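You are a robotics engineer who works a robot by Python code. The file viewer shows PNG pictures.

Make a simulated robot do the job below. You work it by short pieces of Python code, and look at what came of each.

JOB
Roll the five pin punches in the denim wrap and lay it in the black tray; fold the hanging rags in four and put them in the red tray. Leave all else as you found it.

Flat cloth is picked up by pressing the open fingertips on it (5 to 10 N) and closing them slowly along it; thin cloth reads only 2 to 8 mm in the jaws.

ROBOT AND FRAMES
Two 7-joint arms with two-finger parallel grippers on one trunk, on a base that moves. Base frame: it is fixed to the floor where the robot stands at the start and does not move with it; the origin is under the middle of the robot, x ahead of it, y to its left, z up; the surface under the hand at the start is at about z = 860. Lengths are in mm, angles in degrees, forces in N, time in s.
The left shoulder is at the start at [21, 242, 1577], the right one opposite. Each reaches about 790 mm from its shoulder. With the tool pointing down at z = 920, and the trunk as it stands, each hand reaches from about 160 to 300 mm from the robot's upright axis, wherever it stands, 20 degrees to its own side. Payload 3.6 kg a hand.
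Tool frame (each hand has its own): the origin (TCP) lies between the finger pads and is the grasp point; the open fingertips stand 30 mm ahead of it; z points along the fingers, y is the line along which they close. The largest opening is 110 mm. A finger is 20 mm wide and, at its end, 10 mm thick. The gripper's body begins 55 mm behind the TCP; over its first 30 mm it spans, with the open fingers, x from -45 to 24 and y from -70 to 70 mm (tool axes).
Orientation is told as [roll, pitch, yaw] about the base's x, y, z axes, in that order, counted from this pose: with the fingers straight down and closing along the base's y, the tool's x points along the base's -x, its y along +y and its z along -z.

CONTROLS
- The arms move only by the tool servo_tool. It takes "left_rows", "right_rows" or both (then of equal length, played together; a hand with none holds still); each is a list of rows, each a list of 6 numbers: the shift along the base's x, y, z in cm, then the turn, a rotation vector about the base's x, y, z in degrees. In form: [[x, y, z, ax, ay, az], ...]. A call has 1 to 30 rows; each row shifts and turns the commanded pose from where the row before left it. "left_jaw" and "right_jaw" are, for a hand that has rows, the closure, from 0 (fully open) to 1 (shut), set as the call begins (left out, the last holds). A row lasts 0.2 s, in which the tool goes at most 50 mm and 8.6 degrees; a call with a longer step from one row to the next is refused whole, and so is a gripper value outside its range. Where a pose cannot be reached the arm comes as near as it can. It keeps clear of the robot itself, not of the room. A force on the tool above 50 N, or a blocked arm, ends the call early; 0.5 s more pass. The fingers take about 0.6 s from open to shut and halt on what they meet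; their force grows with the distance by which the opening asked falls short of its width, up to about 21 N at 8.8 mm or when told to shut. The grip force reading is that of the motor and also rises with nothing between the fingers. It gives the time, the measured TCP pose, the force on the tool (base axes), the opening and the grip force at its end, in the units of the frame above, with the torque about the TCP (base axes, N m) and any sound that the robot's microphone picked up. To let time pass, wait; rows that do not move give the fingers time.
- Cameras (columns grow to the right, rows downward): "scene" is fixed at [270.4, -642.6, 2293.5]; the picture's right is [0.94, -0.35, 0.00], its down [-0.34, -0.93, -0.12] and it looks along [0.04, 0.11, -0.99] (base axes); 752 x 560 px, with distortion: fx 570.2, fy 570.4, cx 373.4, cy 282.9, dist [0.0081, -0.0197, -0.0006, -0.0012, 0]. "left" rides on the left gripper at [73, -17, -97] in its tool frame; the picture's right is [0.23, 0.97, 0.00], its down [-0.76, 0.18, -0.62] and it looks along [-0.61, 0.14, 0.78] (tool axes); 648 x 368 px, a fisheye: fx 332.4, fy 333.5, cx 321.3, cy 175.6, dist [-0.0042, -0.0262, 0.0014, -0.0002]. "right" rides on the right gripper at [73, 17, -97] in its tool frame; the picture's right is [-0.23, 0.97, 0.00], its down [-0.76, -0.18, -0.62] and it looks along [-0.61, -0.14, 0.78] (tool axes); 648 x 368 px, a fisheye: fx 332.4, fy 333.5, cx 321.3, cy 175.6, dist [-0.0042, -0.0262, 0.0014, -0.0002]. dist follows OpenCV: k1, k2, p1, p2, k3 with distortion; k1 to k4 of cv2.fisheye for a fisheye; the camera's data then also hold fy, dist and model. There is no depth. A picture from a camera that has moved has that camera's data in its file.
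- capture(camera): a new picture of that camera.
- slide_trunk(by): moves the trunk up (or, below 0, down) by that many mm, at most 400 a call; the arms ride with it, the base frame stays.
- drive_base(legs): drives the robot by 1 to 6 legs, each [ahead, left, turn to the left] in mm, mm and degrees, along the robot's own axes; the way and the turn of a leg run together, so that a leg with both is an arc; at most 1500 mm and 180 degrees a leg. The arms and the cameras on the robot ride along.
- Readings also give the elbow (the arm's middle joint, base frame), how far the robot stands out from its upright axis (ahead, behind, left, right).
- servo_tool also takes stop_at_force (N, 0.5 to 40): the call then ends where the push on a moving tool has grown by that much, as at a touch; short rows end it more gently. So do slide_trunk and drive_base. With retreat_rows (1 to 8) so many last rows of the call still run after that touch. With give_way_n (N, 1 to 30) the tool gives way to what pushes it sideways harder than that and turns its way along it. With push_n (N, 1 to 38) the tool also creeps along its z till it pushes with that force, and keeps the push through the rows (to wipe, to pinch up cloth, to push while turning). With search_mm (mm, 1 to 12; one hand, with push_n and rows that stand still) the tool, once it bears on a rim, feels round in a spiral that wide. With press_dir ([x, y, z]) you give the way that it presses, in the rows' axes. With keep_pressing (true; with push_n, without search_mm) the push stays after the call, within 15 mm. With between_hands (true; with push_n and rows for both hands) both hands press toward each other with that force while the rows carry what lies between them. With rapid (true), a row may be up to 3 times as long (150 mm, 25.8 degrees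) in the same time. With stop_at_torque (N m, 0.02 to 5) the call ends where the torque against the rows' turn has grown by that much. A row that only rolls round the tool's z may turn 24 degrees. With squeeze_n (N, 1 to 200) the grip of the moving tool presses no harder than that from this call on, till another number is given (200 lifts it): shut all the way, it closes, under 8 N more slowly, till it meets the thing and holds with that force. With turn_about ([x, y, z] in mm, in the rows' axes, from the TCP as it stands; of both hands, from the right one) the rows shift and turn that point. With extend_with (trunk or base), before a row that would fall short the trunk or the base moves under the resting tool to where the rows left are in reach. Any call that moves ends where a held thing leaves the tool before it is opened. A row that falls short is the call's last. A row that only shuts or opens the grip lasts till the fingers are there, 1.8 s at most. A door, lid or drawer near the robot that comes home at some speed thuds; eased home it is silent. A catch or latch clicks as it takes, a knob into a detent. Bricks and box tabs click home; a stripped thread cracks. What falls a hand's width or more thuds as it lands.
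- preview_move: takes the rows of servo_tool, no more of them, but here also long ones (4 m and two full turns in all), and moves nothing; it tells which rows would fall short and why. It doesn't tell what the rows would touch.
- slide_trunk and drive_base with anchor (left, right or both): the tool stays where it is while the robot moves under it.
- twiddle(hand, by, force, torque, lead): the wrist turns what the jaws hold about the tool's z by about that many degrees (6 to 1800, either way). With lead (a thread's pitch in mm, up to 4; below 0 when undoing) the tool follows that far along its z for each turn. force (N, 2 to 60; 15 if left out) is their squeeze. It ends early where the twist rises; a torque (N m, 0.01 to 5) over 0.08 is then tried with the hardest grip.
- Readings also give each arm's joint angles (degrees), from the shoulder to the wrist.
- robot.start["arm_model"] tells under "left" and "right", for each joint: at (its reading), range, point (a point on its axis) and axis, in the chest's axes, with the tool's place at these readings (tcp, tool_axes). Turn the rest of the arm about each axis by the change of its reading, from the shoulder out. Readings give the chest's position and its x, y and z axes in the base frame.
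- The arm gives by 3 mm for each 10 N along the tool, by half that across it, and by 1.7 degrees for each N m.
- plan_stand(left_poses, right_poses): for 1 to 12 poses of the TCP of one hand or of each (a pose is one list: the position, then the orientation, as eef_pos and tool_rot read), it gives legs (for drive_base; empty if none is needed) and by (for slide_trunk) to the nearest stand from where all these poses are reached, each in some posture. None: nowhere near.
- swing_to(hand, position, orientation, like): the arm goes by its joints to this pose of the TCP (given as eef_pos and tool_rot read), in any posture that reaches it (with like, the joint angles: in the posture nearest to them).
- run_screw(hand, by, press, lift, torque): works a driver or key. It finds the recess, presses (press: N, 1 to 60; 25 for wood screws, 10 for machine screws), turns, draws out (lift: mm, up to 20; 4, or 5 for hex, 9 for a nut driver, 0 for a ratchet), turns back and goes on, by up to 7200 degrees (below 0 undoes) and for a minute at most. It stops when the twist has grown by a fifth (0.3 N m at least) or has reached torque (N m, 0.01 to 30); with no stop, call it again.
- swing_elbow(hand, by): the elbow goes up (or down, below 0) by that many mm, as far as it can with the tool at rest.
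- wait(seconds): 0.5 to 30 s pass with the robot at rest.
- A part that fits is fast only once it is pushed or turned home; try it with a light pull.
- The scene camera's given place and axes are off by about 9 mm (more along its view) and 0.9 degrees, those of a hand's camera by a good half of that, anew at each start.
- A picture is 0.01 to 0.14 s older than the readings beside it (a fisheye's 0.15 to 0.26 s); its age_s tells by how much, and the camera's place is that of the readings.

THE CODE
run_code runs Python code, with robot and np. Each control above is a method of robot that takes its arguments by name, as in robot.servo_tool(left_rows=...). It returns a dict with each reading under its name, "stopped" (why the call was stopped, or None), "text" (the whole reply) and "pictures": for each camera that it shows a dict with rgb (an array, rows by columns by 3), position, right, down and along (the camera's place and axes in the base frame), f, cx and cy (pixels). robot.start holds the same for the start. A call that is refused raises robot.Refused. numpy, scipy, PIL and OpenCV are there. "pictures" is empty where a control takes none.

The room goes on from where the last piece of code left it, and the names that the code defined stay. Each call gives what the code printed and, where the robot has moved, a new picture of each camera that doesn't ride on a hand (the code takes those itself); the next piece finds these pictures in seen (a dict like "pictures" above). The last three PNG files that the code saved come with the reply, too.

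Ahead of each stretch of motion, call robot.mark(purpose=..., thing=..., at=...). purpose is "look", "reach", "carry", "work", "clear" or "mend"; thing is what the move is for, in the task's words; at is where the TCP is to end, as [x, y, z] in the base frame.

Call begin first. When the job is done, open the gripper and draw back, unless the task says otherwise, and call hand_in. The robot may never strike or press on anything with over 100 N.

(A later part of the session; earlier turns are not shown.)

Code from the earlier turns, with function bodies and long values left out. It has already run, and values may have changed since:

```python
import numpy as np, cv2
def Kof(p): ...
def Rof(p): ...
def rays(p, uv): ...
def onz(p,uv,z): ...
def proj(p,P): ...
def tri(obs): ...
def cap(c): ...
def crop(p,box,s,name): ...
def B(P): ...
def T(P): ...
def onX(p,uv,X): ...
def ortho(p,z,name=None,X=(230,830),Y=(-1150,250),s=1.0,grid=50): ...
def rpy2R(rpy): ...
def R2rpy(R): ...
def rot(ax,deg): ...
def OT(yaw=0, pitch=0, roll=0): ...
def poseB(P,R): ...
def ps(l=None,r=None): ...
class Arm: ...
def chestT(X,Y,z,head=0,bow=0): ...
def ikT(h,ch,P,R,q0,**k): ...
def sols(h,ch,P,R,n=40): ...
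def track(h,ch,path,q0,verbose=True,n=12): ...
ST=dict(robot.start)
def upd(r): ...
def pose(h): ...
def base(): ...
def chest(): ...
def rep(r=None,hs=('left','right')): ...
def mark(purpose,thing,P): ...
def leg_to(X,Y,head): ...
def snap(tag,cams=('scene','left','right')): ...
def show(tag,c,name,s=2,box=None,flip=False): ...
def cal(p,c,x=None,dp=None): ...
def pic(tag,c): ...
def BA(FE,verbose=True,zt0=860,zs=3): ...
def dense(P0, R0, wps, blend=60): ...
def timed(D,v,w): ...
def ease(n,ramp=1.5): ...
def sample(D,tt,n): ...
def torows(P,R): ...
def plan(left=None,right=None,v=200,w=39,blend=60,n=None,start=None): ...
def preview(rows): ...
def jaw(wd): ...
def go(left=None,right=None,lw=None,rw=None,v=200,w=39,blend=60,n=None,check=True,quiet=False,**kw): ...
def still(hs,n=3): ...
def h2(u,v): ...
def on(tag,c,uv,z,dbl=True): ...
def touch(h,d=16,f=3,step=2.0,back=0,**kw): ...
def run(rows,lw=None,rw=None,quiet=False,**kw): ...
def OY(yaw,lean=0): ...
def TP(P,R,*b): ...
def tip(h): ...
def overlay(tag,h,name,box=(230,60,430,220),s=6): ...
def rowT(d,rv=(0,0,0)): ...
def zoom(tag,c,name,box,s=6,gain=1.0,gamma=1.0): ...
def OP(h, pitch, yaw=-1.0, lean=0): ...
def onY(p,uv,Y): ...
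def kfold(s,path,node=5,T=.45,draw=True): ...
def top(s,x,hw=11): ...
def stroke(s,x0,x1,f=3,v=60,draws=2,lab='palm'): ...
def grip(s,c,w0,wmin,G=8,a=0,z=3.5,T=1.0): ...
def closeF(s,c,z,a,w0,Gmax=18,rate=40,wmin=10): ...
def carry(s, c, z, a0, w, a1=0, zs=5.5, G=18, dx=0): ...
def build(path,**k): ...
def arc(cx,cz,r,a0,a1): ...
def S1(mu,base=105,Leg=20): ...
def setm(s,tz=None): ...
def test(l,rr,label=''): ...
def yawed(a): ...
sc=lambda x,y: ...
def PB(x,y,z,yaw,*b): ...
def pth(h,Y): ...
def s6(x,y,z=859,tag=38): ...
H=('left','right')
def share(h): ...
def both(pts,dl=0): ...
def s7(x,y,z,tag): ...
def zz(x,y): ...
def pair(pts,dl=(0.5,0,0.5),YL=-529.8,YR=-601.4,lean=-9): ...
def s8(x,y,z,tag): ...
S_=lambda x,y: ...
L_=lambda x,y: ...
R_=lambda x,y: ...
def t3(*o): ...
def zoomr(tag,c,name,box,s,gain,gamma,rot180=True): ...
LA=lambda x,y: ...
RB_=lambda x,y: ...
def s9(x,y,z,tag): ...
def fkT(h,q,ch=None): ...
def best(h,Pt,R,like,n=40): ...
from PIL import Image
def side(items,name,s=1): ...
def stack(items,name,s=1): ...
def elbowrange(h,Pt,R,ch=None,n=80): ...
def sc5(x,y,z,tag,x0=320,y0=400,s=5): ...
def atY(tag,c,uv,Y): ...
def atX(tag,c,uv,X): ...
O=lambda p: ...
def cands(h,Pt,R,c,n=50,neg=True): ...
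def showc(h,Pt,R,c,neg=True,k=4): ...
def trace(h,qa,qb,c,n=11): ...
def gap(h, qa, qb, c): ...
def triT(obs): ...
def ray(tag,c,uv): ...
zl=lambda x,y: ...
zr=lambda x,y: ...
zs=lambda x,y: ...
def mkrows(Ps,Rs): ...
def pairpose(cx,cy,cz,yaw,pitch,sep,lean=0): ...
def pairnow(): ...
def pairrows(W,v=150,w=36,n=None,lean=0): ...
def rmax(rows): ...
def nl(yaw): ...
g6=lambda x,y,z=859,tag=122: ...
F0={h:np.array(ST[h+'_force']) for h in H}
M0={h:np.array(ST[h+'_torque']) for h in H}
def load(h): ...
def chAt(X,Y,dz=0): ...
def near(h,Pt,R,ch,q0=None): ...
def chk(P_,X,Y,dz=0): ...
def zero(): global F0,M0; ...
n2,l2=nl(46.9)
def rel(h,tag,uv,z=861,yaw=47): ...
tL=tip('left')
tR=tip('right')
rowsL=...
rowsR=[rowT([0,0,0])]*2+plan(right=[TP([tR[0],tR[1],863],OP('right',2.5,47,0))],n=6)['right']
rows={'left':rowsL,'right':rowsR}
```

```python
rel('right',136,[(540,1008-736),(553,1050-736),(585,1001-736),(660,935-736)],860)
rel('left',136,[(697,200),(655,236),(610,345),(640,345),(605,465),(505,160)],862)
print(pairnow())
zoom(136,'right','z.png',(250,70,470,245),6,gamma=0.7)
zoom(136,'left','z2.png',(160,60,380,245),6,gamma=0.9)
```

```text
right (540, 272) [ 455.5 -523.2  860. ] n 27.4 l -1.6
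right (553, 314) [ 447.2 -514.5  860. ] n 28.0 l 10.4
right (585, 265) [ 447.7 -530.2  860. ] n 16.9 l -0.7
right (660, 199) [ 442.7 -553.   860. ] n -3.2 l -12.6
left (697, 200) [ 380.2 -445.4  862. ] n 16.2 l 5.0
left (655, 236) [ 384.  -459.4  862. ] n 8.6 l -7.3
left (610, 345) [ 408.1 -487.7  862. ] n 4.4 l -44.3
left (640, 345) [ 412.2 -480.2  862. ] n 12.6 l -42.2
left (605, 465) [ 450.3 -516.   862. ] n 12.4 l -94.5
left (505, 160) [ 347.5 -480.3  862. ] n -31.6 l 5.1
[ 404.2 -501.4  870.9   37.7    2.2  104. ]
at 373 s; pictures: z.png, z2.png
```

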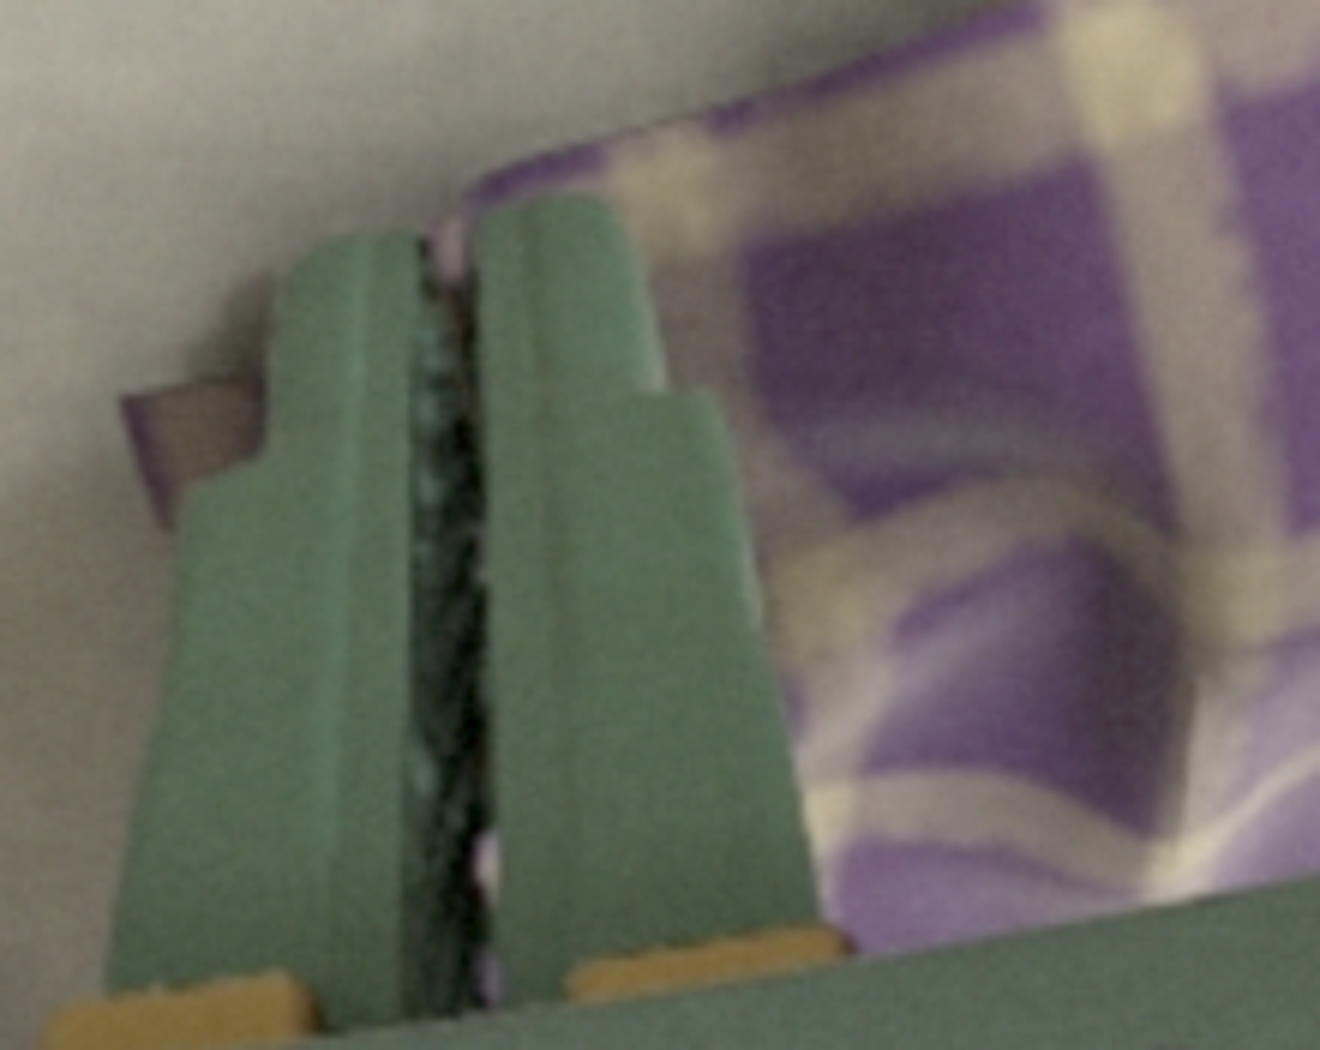

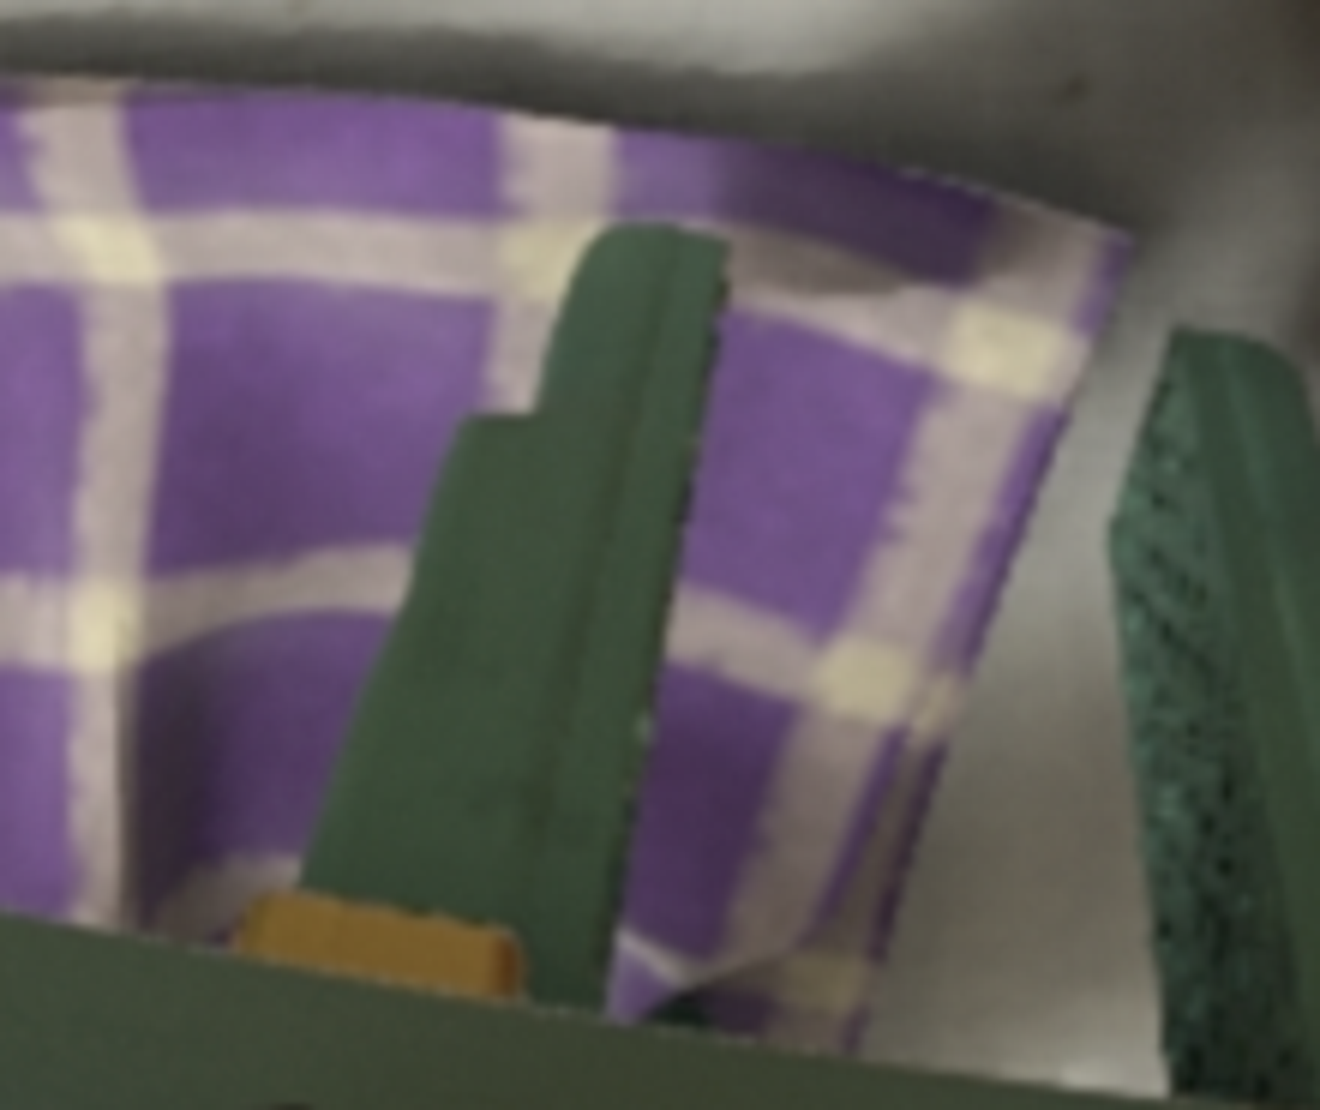

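```python
tL=tip('left')-3*l2-12*n2; tL[2]=864.5
mark('reach','purple rag',tL+[0,0,30])
rows=plan(left=[TP(tL+[0,0,7],OP('left',1,47,-4)),TP(tL,OP('left',1,47,-4))],n=3,blend=4)
rows['right']=[rowT([0,0,0])]*2+[rowT([0,0,-0.7])]
print(preview(rows))
r=run(rows,lw=24,quiet=True); zero()
r=run({h:[rowT([0,0,0])]*3 for h in H},push_n=6,quiet=True)
for h in H: print(load(h))
def steprow(h,w1,dp,dz=0,yaw=47,nrow=1):
    # inner fingertip stays put while the opening goes to w1 and the pitch changes by dp
    n_,l_=nl(yaw); P,R=pose(h); w0=ST[h+'_gripper_width']; y=R[:,1]*np.sign(R[:,1]@n_)
    I=tip(h)-w0/2*y; Q=rot(l_,dp); t1=I+w1/2*(Q@y); P1=t1-30*(Q@R[:,2])+[0,0,dz]
    return [rowT((P1-P)/nrow,l_*dp/nrow)]*nrow
def ld(h,yaw=47):
    F=T(np.array(ST[h+'_force'])-F0[h]); M=T(np.array(ST[h+'_torque'])-M0[h])*1000; n_,l_=nl(yaw)
    a=30*pose(h)[1][:,2]; M2=M-np.cross(a,F); d=np.array([-M2[1]/F[2],M2[0]/F[2],0])
    y=pose(h)[1][:,1]; y=y*np.sign(y@n_)
    print(h,'t',ST['t'],'w',ST[h+'_gripper_width'],'gf',ST[h+'_finger_force'],'Fn,l,z',round(F@n_,1),round(F@l_,1),round(F[2],1),'centre n',round(d@n_,1),'l',round(d@l_,1),'z',round(tip(h)[2],1),'pitch',round(-np.degrees(np.arcsin(y[2])),1))
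    return d@n_,F[2]
for w1 in (17,31):
    r=run({'right':steprow('right',w1,0)},rw=w1,quiet=True); ld('right')
snap(137,H)
stack([pic(137,'left')['rgb'],pic(137,'right')['rgb']],'h.png',2)
```

```text
every row is in reach
NOTE ['stops so far: 1']
NOTE ['stops so far: 1']
('left', array([-0.9,  0.3,  6.8]), 'along n', 23.1, 'along l', 15.9, 'z', 861.2)
('right', array([ 0.8, -1.1,  5.4]), 'along n', -0.3, 'along l', 14.1, 'z', 860.5)
NOTE ['stops so far: 1']
right t 375.8 w 15.8 gf 0.0 Fn,l,z -2.3 -0.1 7.9 centre n 18.9 l 7.1 z 860.6 pitch 2.4
NOTE ['stops so far: 1']
right t 376.5 w 30.7 gf 0.0 Fn,l,z -1.9 1.1 7.8 centre n 31.0 l 3.6 z 860.7 pitch 2.4
at 377 s; pictures: scene, h.png
```

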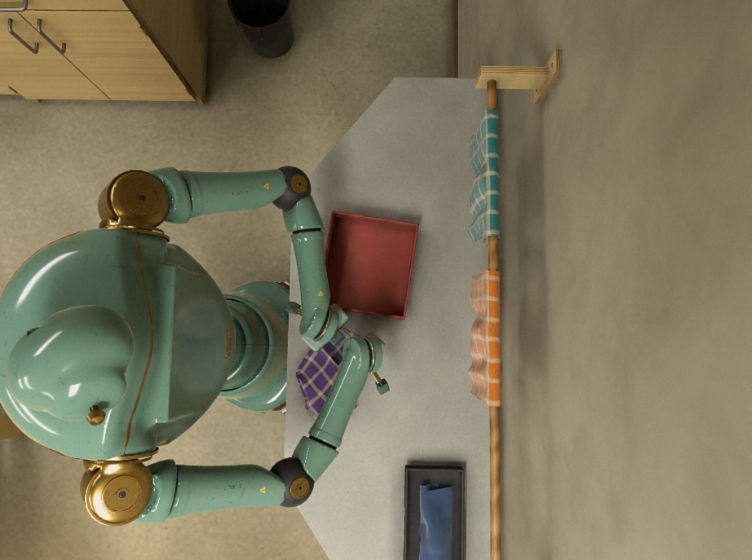

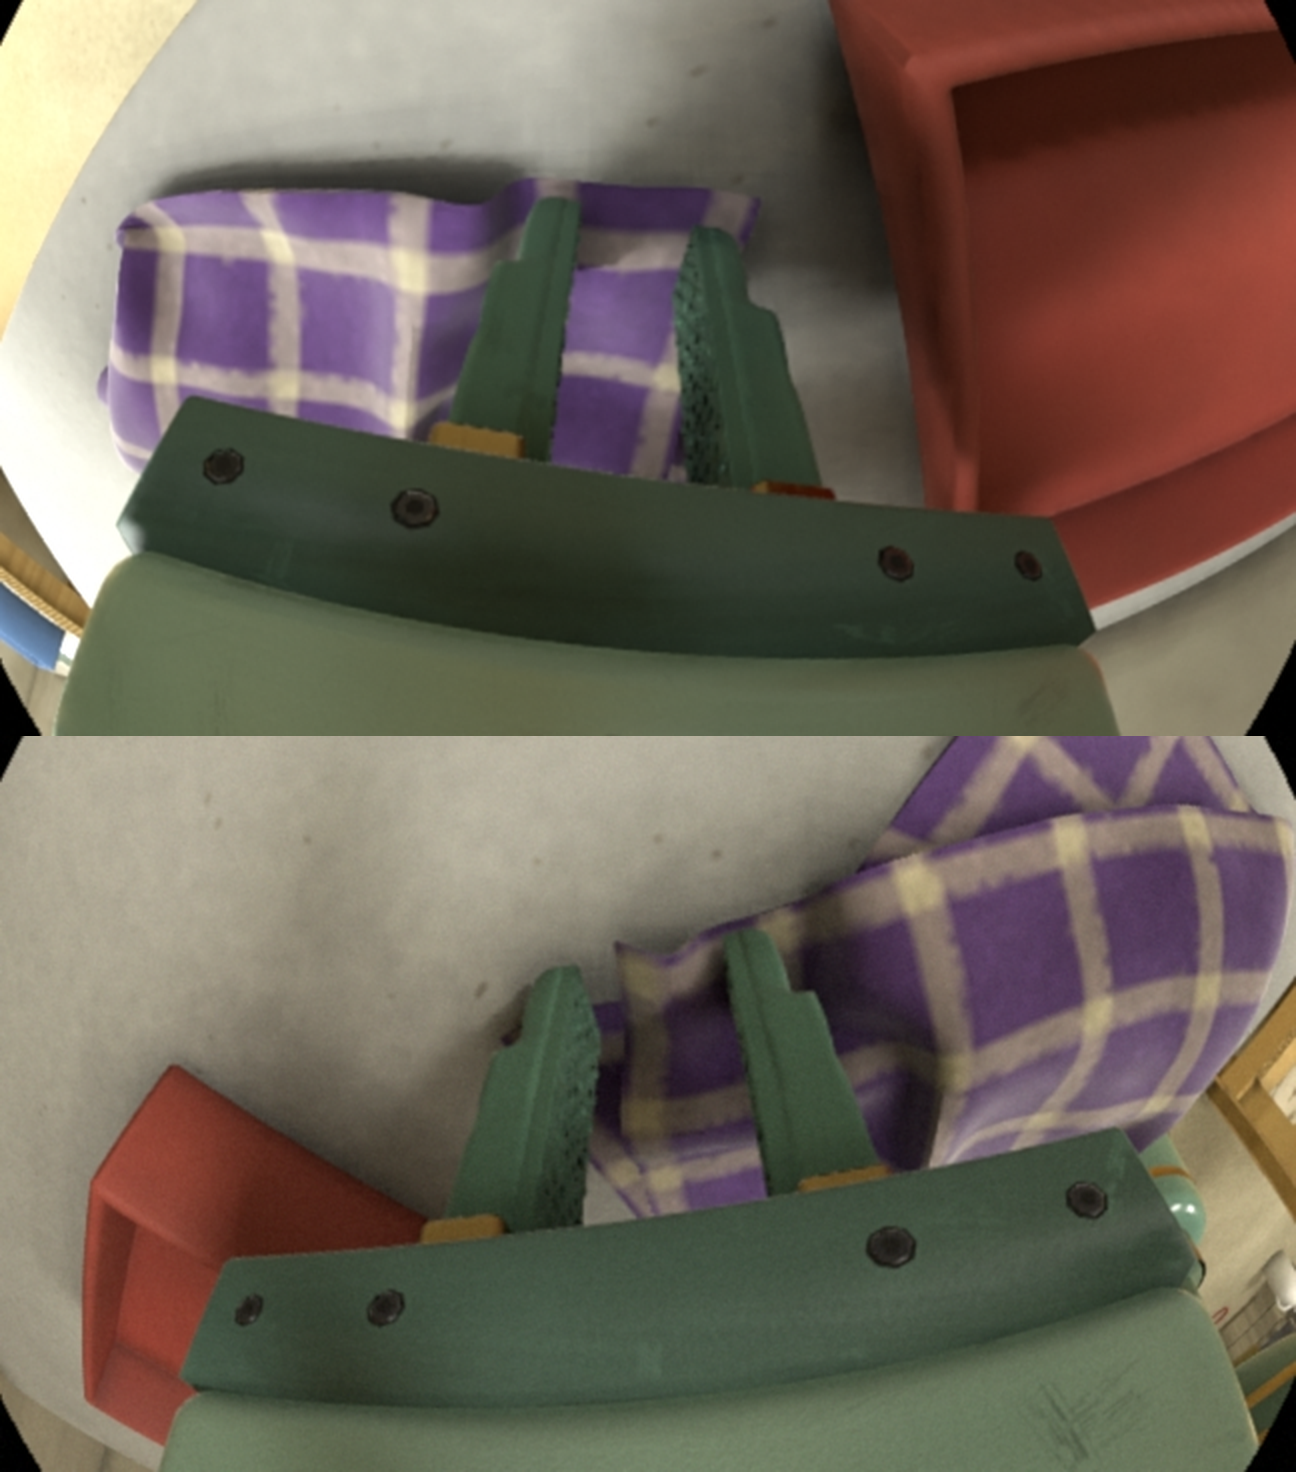

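```python
mark('work','purple rag',(pose('left')[0]+pose('right')[0])/2)
def lev(h,dp,dz,yaw=47):
    n_,l_=nl(yaw); P,R=pose(h); Q=rot(l_,dp); P1=tip(h)-30*(Q@R[:,2])+[0,0,dz]
    return [rowT(P1-P,l_*dp)]
r=run({'left':lev('left',-1.3,-0.5)+[rowT([0,0,0])],'right':lev('right',-2.3,-0.7)+[rowT([0,0,0])]},quiet=True); ld('left'); ld('right')
r=run({'left':steprow('left',17,0),'right':steprow('right',21,0)},lw=17,rw=21,quiet=True); ld('left'); ld('right')
snap(138,H)
stack([pic(138,'left')['rgb'],pic(138,'right')['rgb']],'h.png',2)
```

```text
NOTE ['stops so far: 1']
left t 377.1 w 23.8 gf 0.0 Fn,l,z -0.9 0.1 5.2 centre n 23.5 l 13.9 z 860.8 pitch -0.4
right t 377.1 w 31.0 gf 0.1 Fn,l,z -0.1 0.5 9.6 centre n -16.4 l 4.3 z 860.6 pitch 0.2
NOTE ['stops so far: 1']
left t 377.8 w 17.2 gf 0.7 Fn,l,z 1.1 0.0 5.7 centre n 17.1 l 18.1 z 860.9 pitch -0.7
right t 377.8 w 20.5 gf 0.0 Fn,l,z 1.7 -0.2 9.4 centre n -9.7 l 6.1 z 860.5 pitch 0.2
at 378 s; pictures: scene, h.png
```

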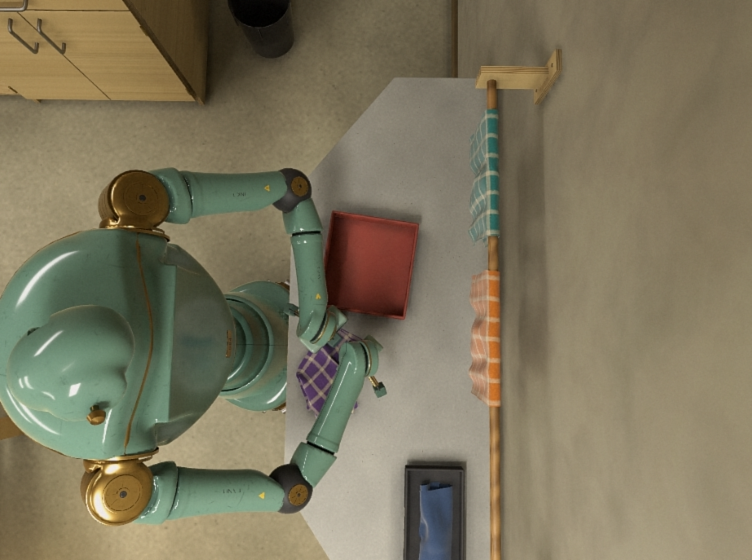

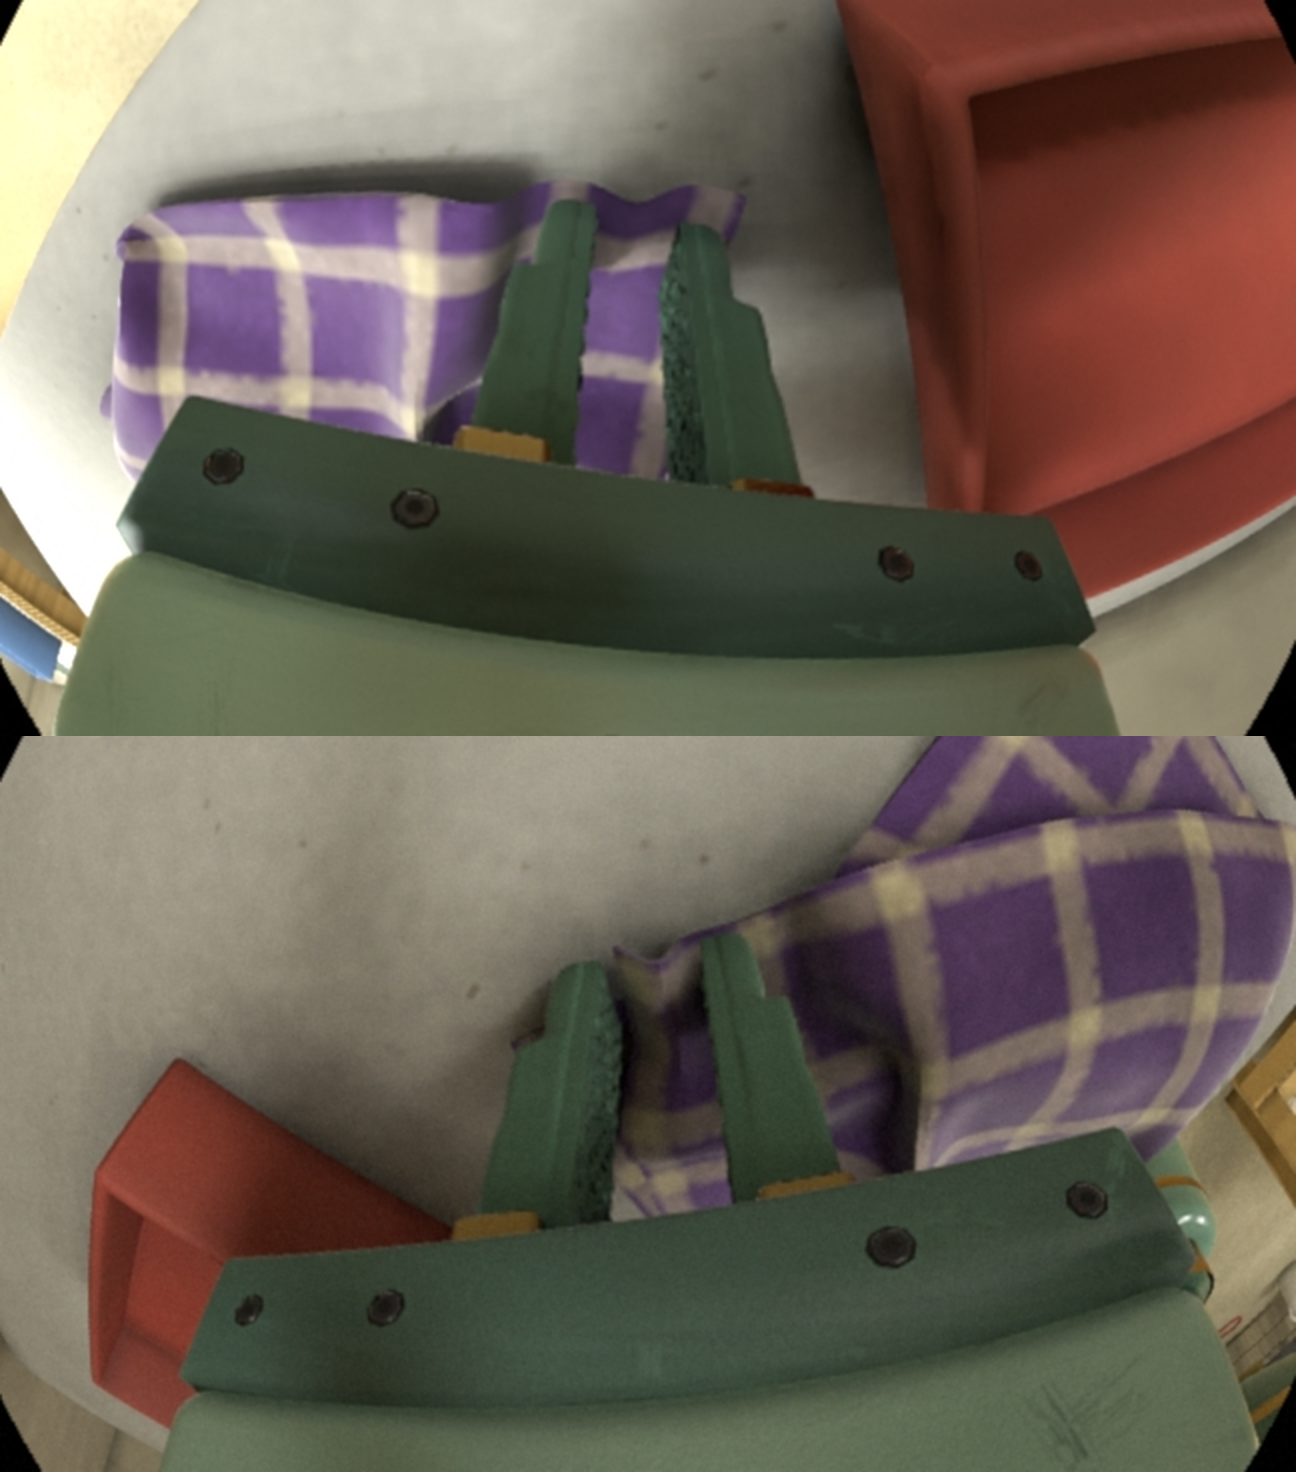

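```python
r=run({'left':steprow('left',11,0),'right':steprow('right',12,1.5)},lw=11,rw=12,quiet=True); ld('left'); ld('right')
r=run({'left':steprow('left',4,0)+[rowT([0,0,0])],'right':steprow('right',4,1.5)+[rowT([0,0,0])]},lw=0,rw=0,quiet=True); ld('left'); ld('right')
snap(139,H)
mark('carry','purple rag',(pose('left')[0]+pose('right')[0])/2+[0,0,35])
r=run({h:[rowT([0,0,6]),rowT([0,0,14]),rowT([0,0,14])] for h in H})
snap(140)
stack([pic(140,'left')['rgb'],pic(140,'right')['rgb']],'h.png',2)
```

```text
NOTE ['stops so far: 1']
left t 378.7 w 10.6 gf 1.0 Fn,l,z 1.3 -0.6 5.4 centre n 9.2 l 22.2 z 861.1 pitch -0.5
right t 378.7 w 10.6 gf 0.0 Fn,l,z 1.2 0.5 9.5 centre n -2.5 l 6.2 z 860.3 pitch 1.4
NOTE ['stops so far: 1']
left t 379.3 w 1.7 gf 1.1 Fn,l,z 1.7 -0.2 6.0 centre n -5.3 l 25.4 z 860.9 pitch -0.6
right t 379.3 w 3.0 gf 8.2 Fn,l,z 1.3 -0.4 10.0 centre n 11.8 l 9.8 z 860.4 pitch 3.0
NOTE ['stops so far: 1']
left: P[ 358.7 -477.7  922.4] z[0.06, -0.04, -1.0] y[0.68, 0.73, 0.01] w=0.0 gf=16.7 F[ 0.3  0.1 -0.1] q[60, 20, -92, 105, 84, -100, 75] el[305, -186, 1148]
right: P[ 438.2 -539.3  920.1] z[-0.04, -0.04, -1.0] y[-0.68, -0.73, 0.06] w=2.6 gf=8.0 F[ 0.1  0.5 -0.3] q[64, 13, -87, 82, 96, -103, -35] el[323, -789, 1163]
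t 380.3 base [   8.1 -507.2    0.2] chest [  32.  -504.7 1315.2]
at 380 s; pictures: scene, h.png
```

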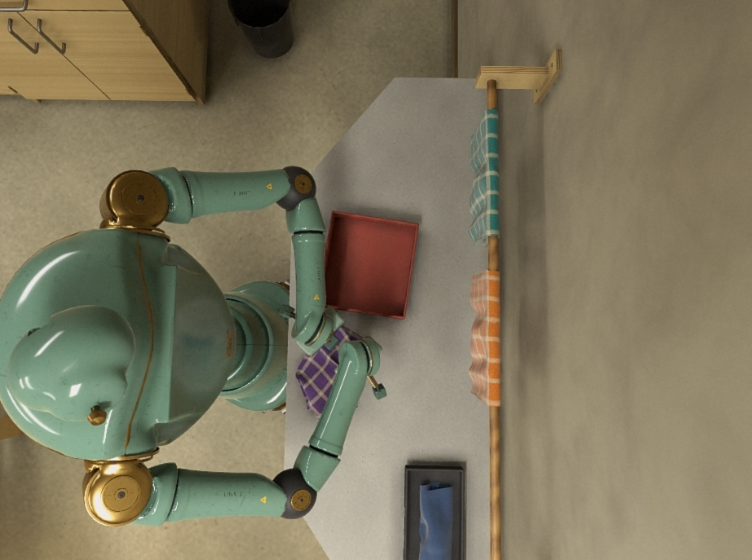

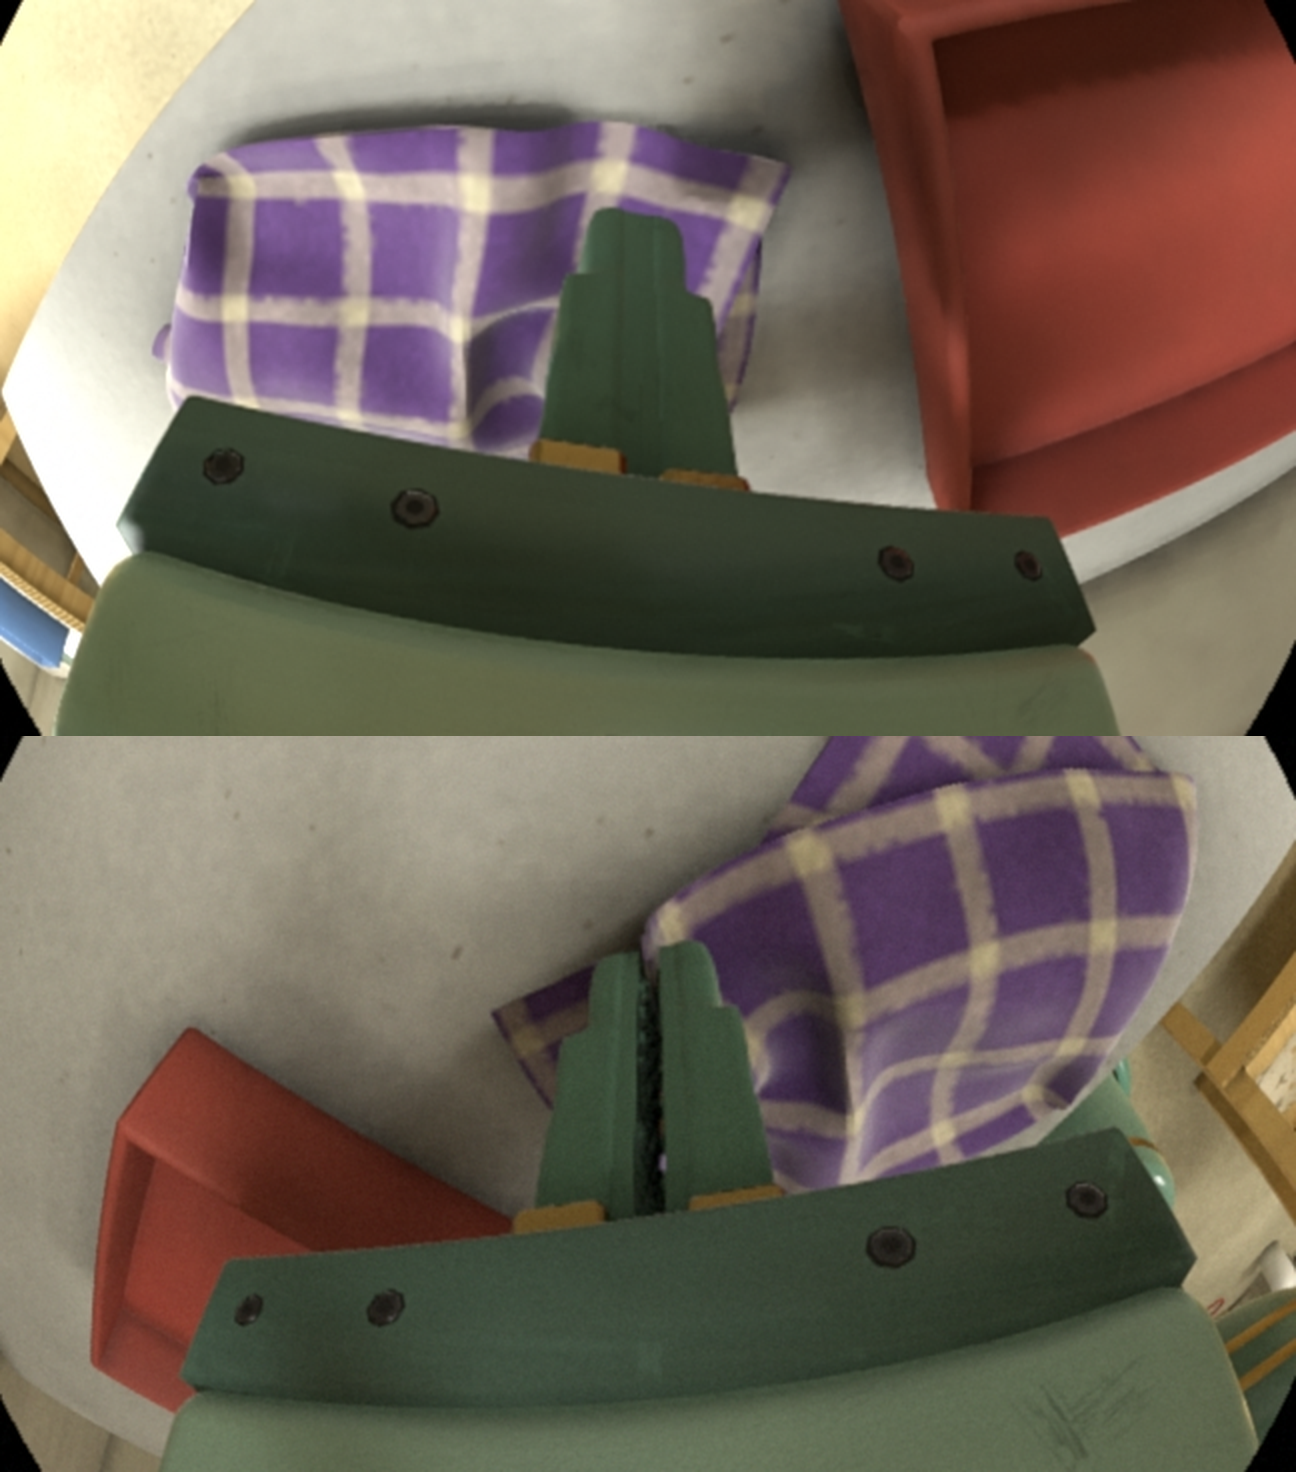

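```python
def cr(tag,c,box,g=0.7):
    a=(pic(tag,c)['rgb'].astype(float)/255)**g
    return Image.fromarray((a*255).astype(np.uint8)).crop(box)
side([cr(t,'right',(235,85,405,200)) for t in (137,138,139)],'z.png',3.6)
side([cr(t,'left',(235,70,405,185),1) for t in (137,138,139)],'z2.png',3.6)
rel('right',140,[(492,1014-736),(550,1105-736),(590,967-736)],860)
rel('left',140,[(790,168),(760,245),(735,410),(620,125)],862)
```

```text
right (492, 278) [ 461.7 -498.5  860. ] n 47.6 l 10.6
right (550, 369) [ 431.9 -478.5  860. ] n 41.9 l 46.0
right (590, 231) [ 445.8 -525.2  860. ] n 17.2 l 4.0
left (790, 168) [ 380.  -440.7  862. ] n 41.3 l 11.8
left (760, 245) [ 398.7 -458.1  862. ] n 41.4 l -13.8
left (735, 410) [ 458.4 -493.7  862. ] n 56.0 l -81.7
left (620, 125) [ 347.6 -473.5  862. ] n -4.8 l 13.1
at 380 s; pictures: z.png, z2.png
```

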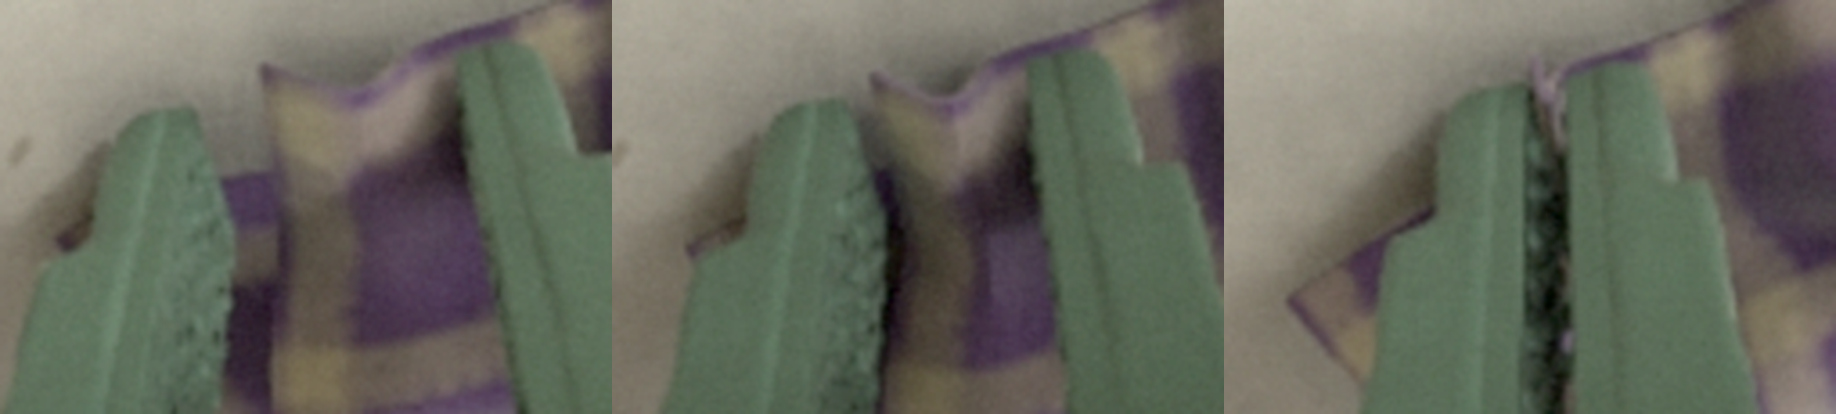

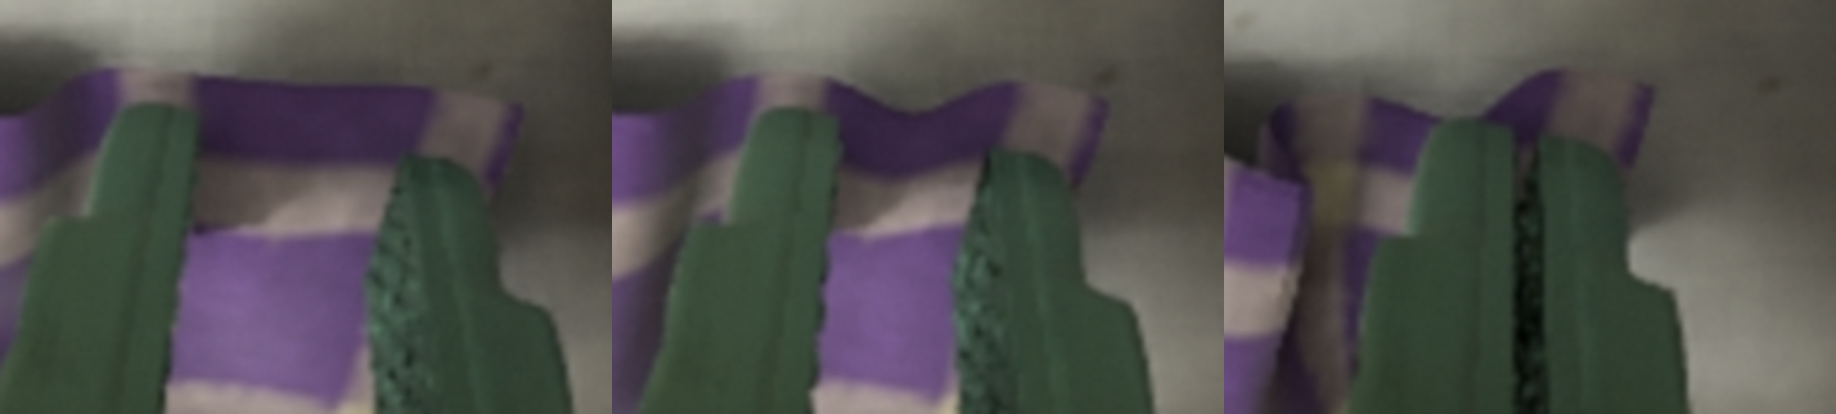

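```python
tL=np.array([362,-473,866.5]); RLp=OP('left',0,50,-20)
mark('mend','purple rag',TP(tL,RLp)[0])
r=go(left=[TP(tL+[0,0,10],OP('left',0,50,-15)),TP(tL,RLp)],v=80,blend=8,quiet=True); zero()
r=run({'left':[rowT([0,0,0])]*2},push_n=3,quiet=True); ld('left')
n3,l3=nl(56)
tR=np.array([461.7,-498.5,866])+12*l3-34.5*n3; RRp=OP('right',-3,56)
mark('mend','purple rag',TP(tR,RRp)[0])
r=go(right=[TP(tR+[0,0,14],RRp),TP(tR,RRp)],v=60,blend=10)
snap(141)
stack([pic(141,'left')['rgb'],pic(141,'right')['rgb']],'h.png',2)
```

```text
NOTE ['stops so far: 1']
NOTE ['stops so far: 1']
code214:16: RuntimeWarning: divide by zero encountered in scalar divide
  a=30*pose(h)[1][:,2]; M2=M-np.cross(a,F); d=np.array([-M2[1]/F[2],M2[0]/F[2],0])
code214:18: RuntimeWarning: invalid value encountered in matmul
  print(h,'t',ST['t'],'w',ST[h+'_gripper_width'],'gf',ST[h+'_finger_force'],'Fn,l,z',round(F@n_,1),round(F@l_,1),round(F[2],1),'centre n',round(d@n_,1),'l',round(d@l_,1),'z',round(tip(h)[2],1),'pitch',round(-np.degrees(np.arcsin(y[2])),1))
left t 382.5 w 0.0 gf 16.4 Fn,l,z 0.2 -0.1 0.0 centre n -inf l nan z 865.1 pitch -0.1
NOTE ['stops so far: 1']
right: P[ 431.5 -522.2  896.3] z[0.03, 0.04, -1.0] y[-0.56, -0.83, -0.05] w=2.6 gf=7.6 F[0.2 0.3 0. ] q[60, 13, -87, 83, 86, -94, -47] el[311, -790, 1143]
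t 383.8 base [   8.1 -507.1    0.2] chest [  31.8 -504.6 1315.2]
at 384 s; pictures: scene, h.png
```

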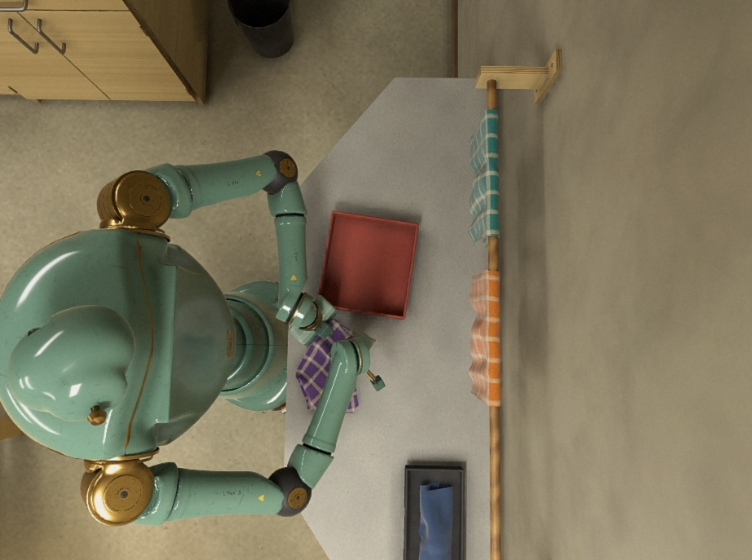

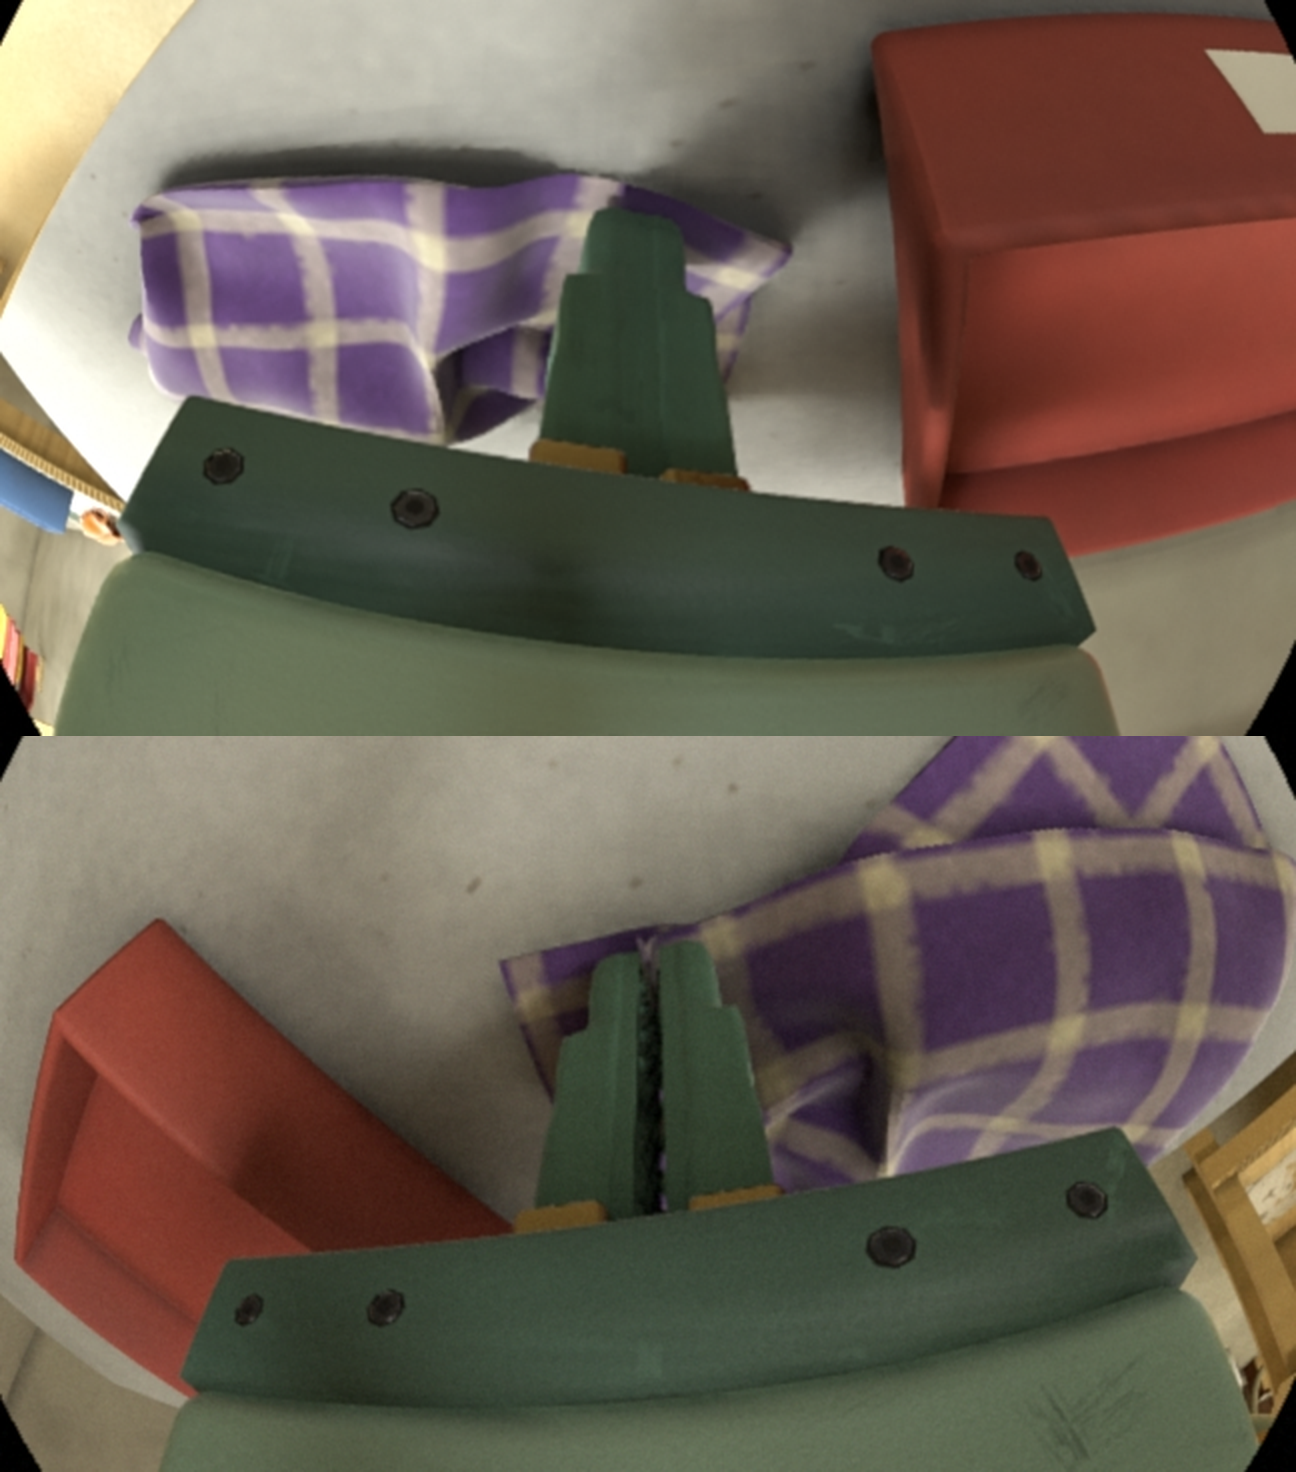

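```python
rel('right',141,[(500,962-736),(530,1040-736),(550,1095-736)],860,56)
mark('reach','purple rag',pose('right')[0]+20*n3-[0,0,6])
zero()
r=run({'right':lev('right',-2.5,-3.5,56)+[rowT([0,0,-2.5]),rowT([0,0,0])]},quiet=True); ld('right',56)
```

```text
right (500, 226) [ 462.3 -498.3  860. ] n 35.5 l -12.3
right (530, 304) [ 443.6 -485.6  860. ] n 35.5 l 10.4
right (550, 359) [ 428.9 -475.1  860. ] n 35.9 l 28.4
NOTE ['stops so far: 1']
right t 384.7 w 2.6 gf 7.9 Fn,l,z -0.9 -0.2 4.9 centre n -10.3 l 7.9 z 861.9 pitch -5.5
at 385 s; pictures: scene
```

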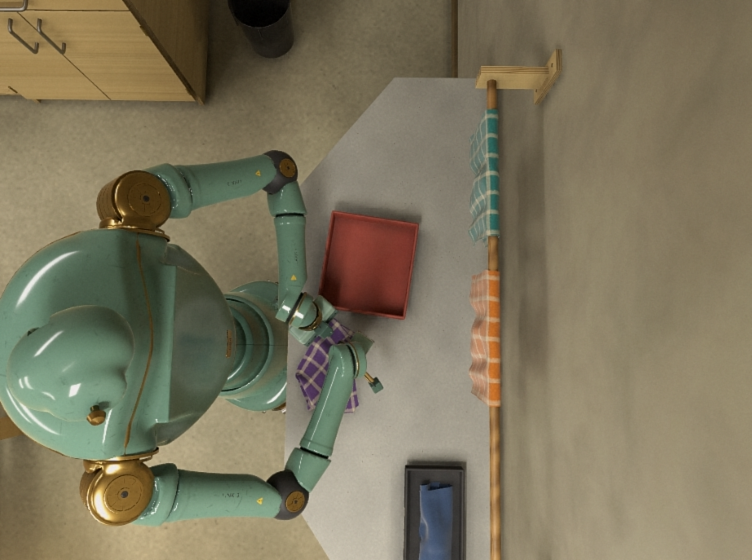

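```python
for w1 in (16,29,42):
    r=run({'right':steprow('right',w1,0,0,56)},rw=w1,quiet=True); ld('right',56)
r=run({'right':steprow('right',ST['right_gripper_width'],8.3,-0.3,56,2)+[rowT([0,0,0])]},quiet=True); ld('right',56)
snap(142,H)
side([cr(142,'right',(215,75,425,215))],'z.png',6)
```

```text
NOTE ['stops so far: 1']
right t 385.4 w 15.8 gf 0.2 Fn,l,z -1.0 0.3 4.3 centre n -13.8 l 4.6 z 862.4 pitch -5.4
NOTE ['stops so far: 1']
right t 386.2 w 29.0 gf 0.6 Fn,l,z -1.0 0.7 5.3 centre n -24.3 l 3.5 z 863.1 pitch -5.3
NOTE ['stops so far: 1']
right t 387.0 w 42.2 gf 0.3 Fn,l,z -0.8 0.6 4.1 centre n -33.2 l -5.4 z 863.5 pitch -5.0
NOTE ['stops so far: 1']
right t 387.9 w 41.9 gf 0.1 Fn,l,z -0.9 -0.1 3.2 centre n -12.1 l 12.7 z 860.0 pitch 3.0
at 388 s; pictures: scene, z.png
```

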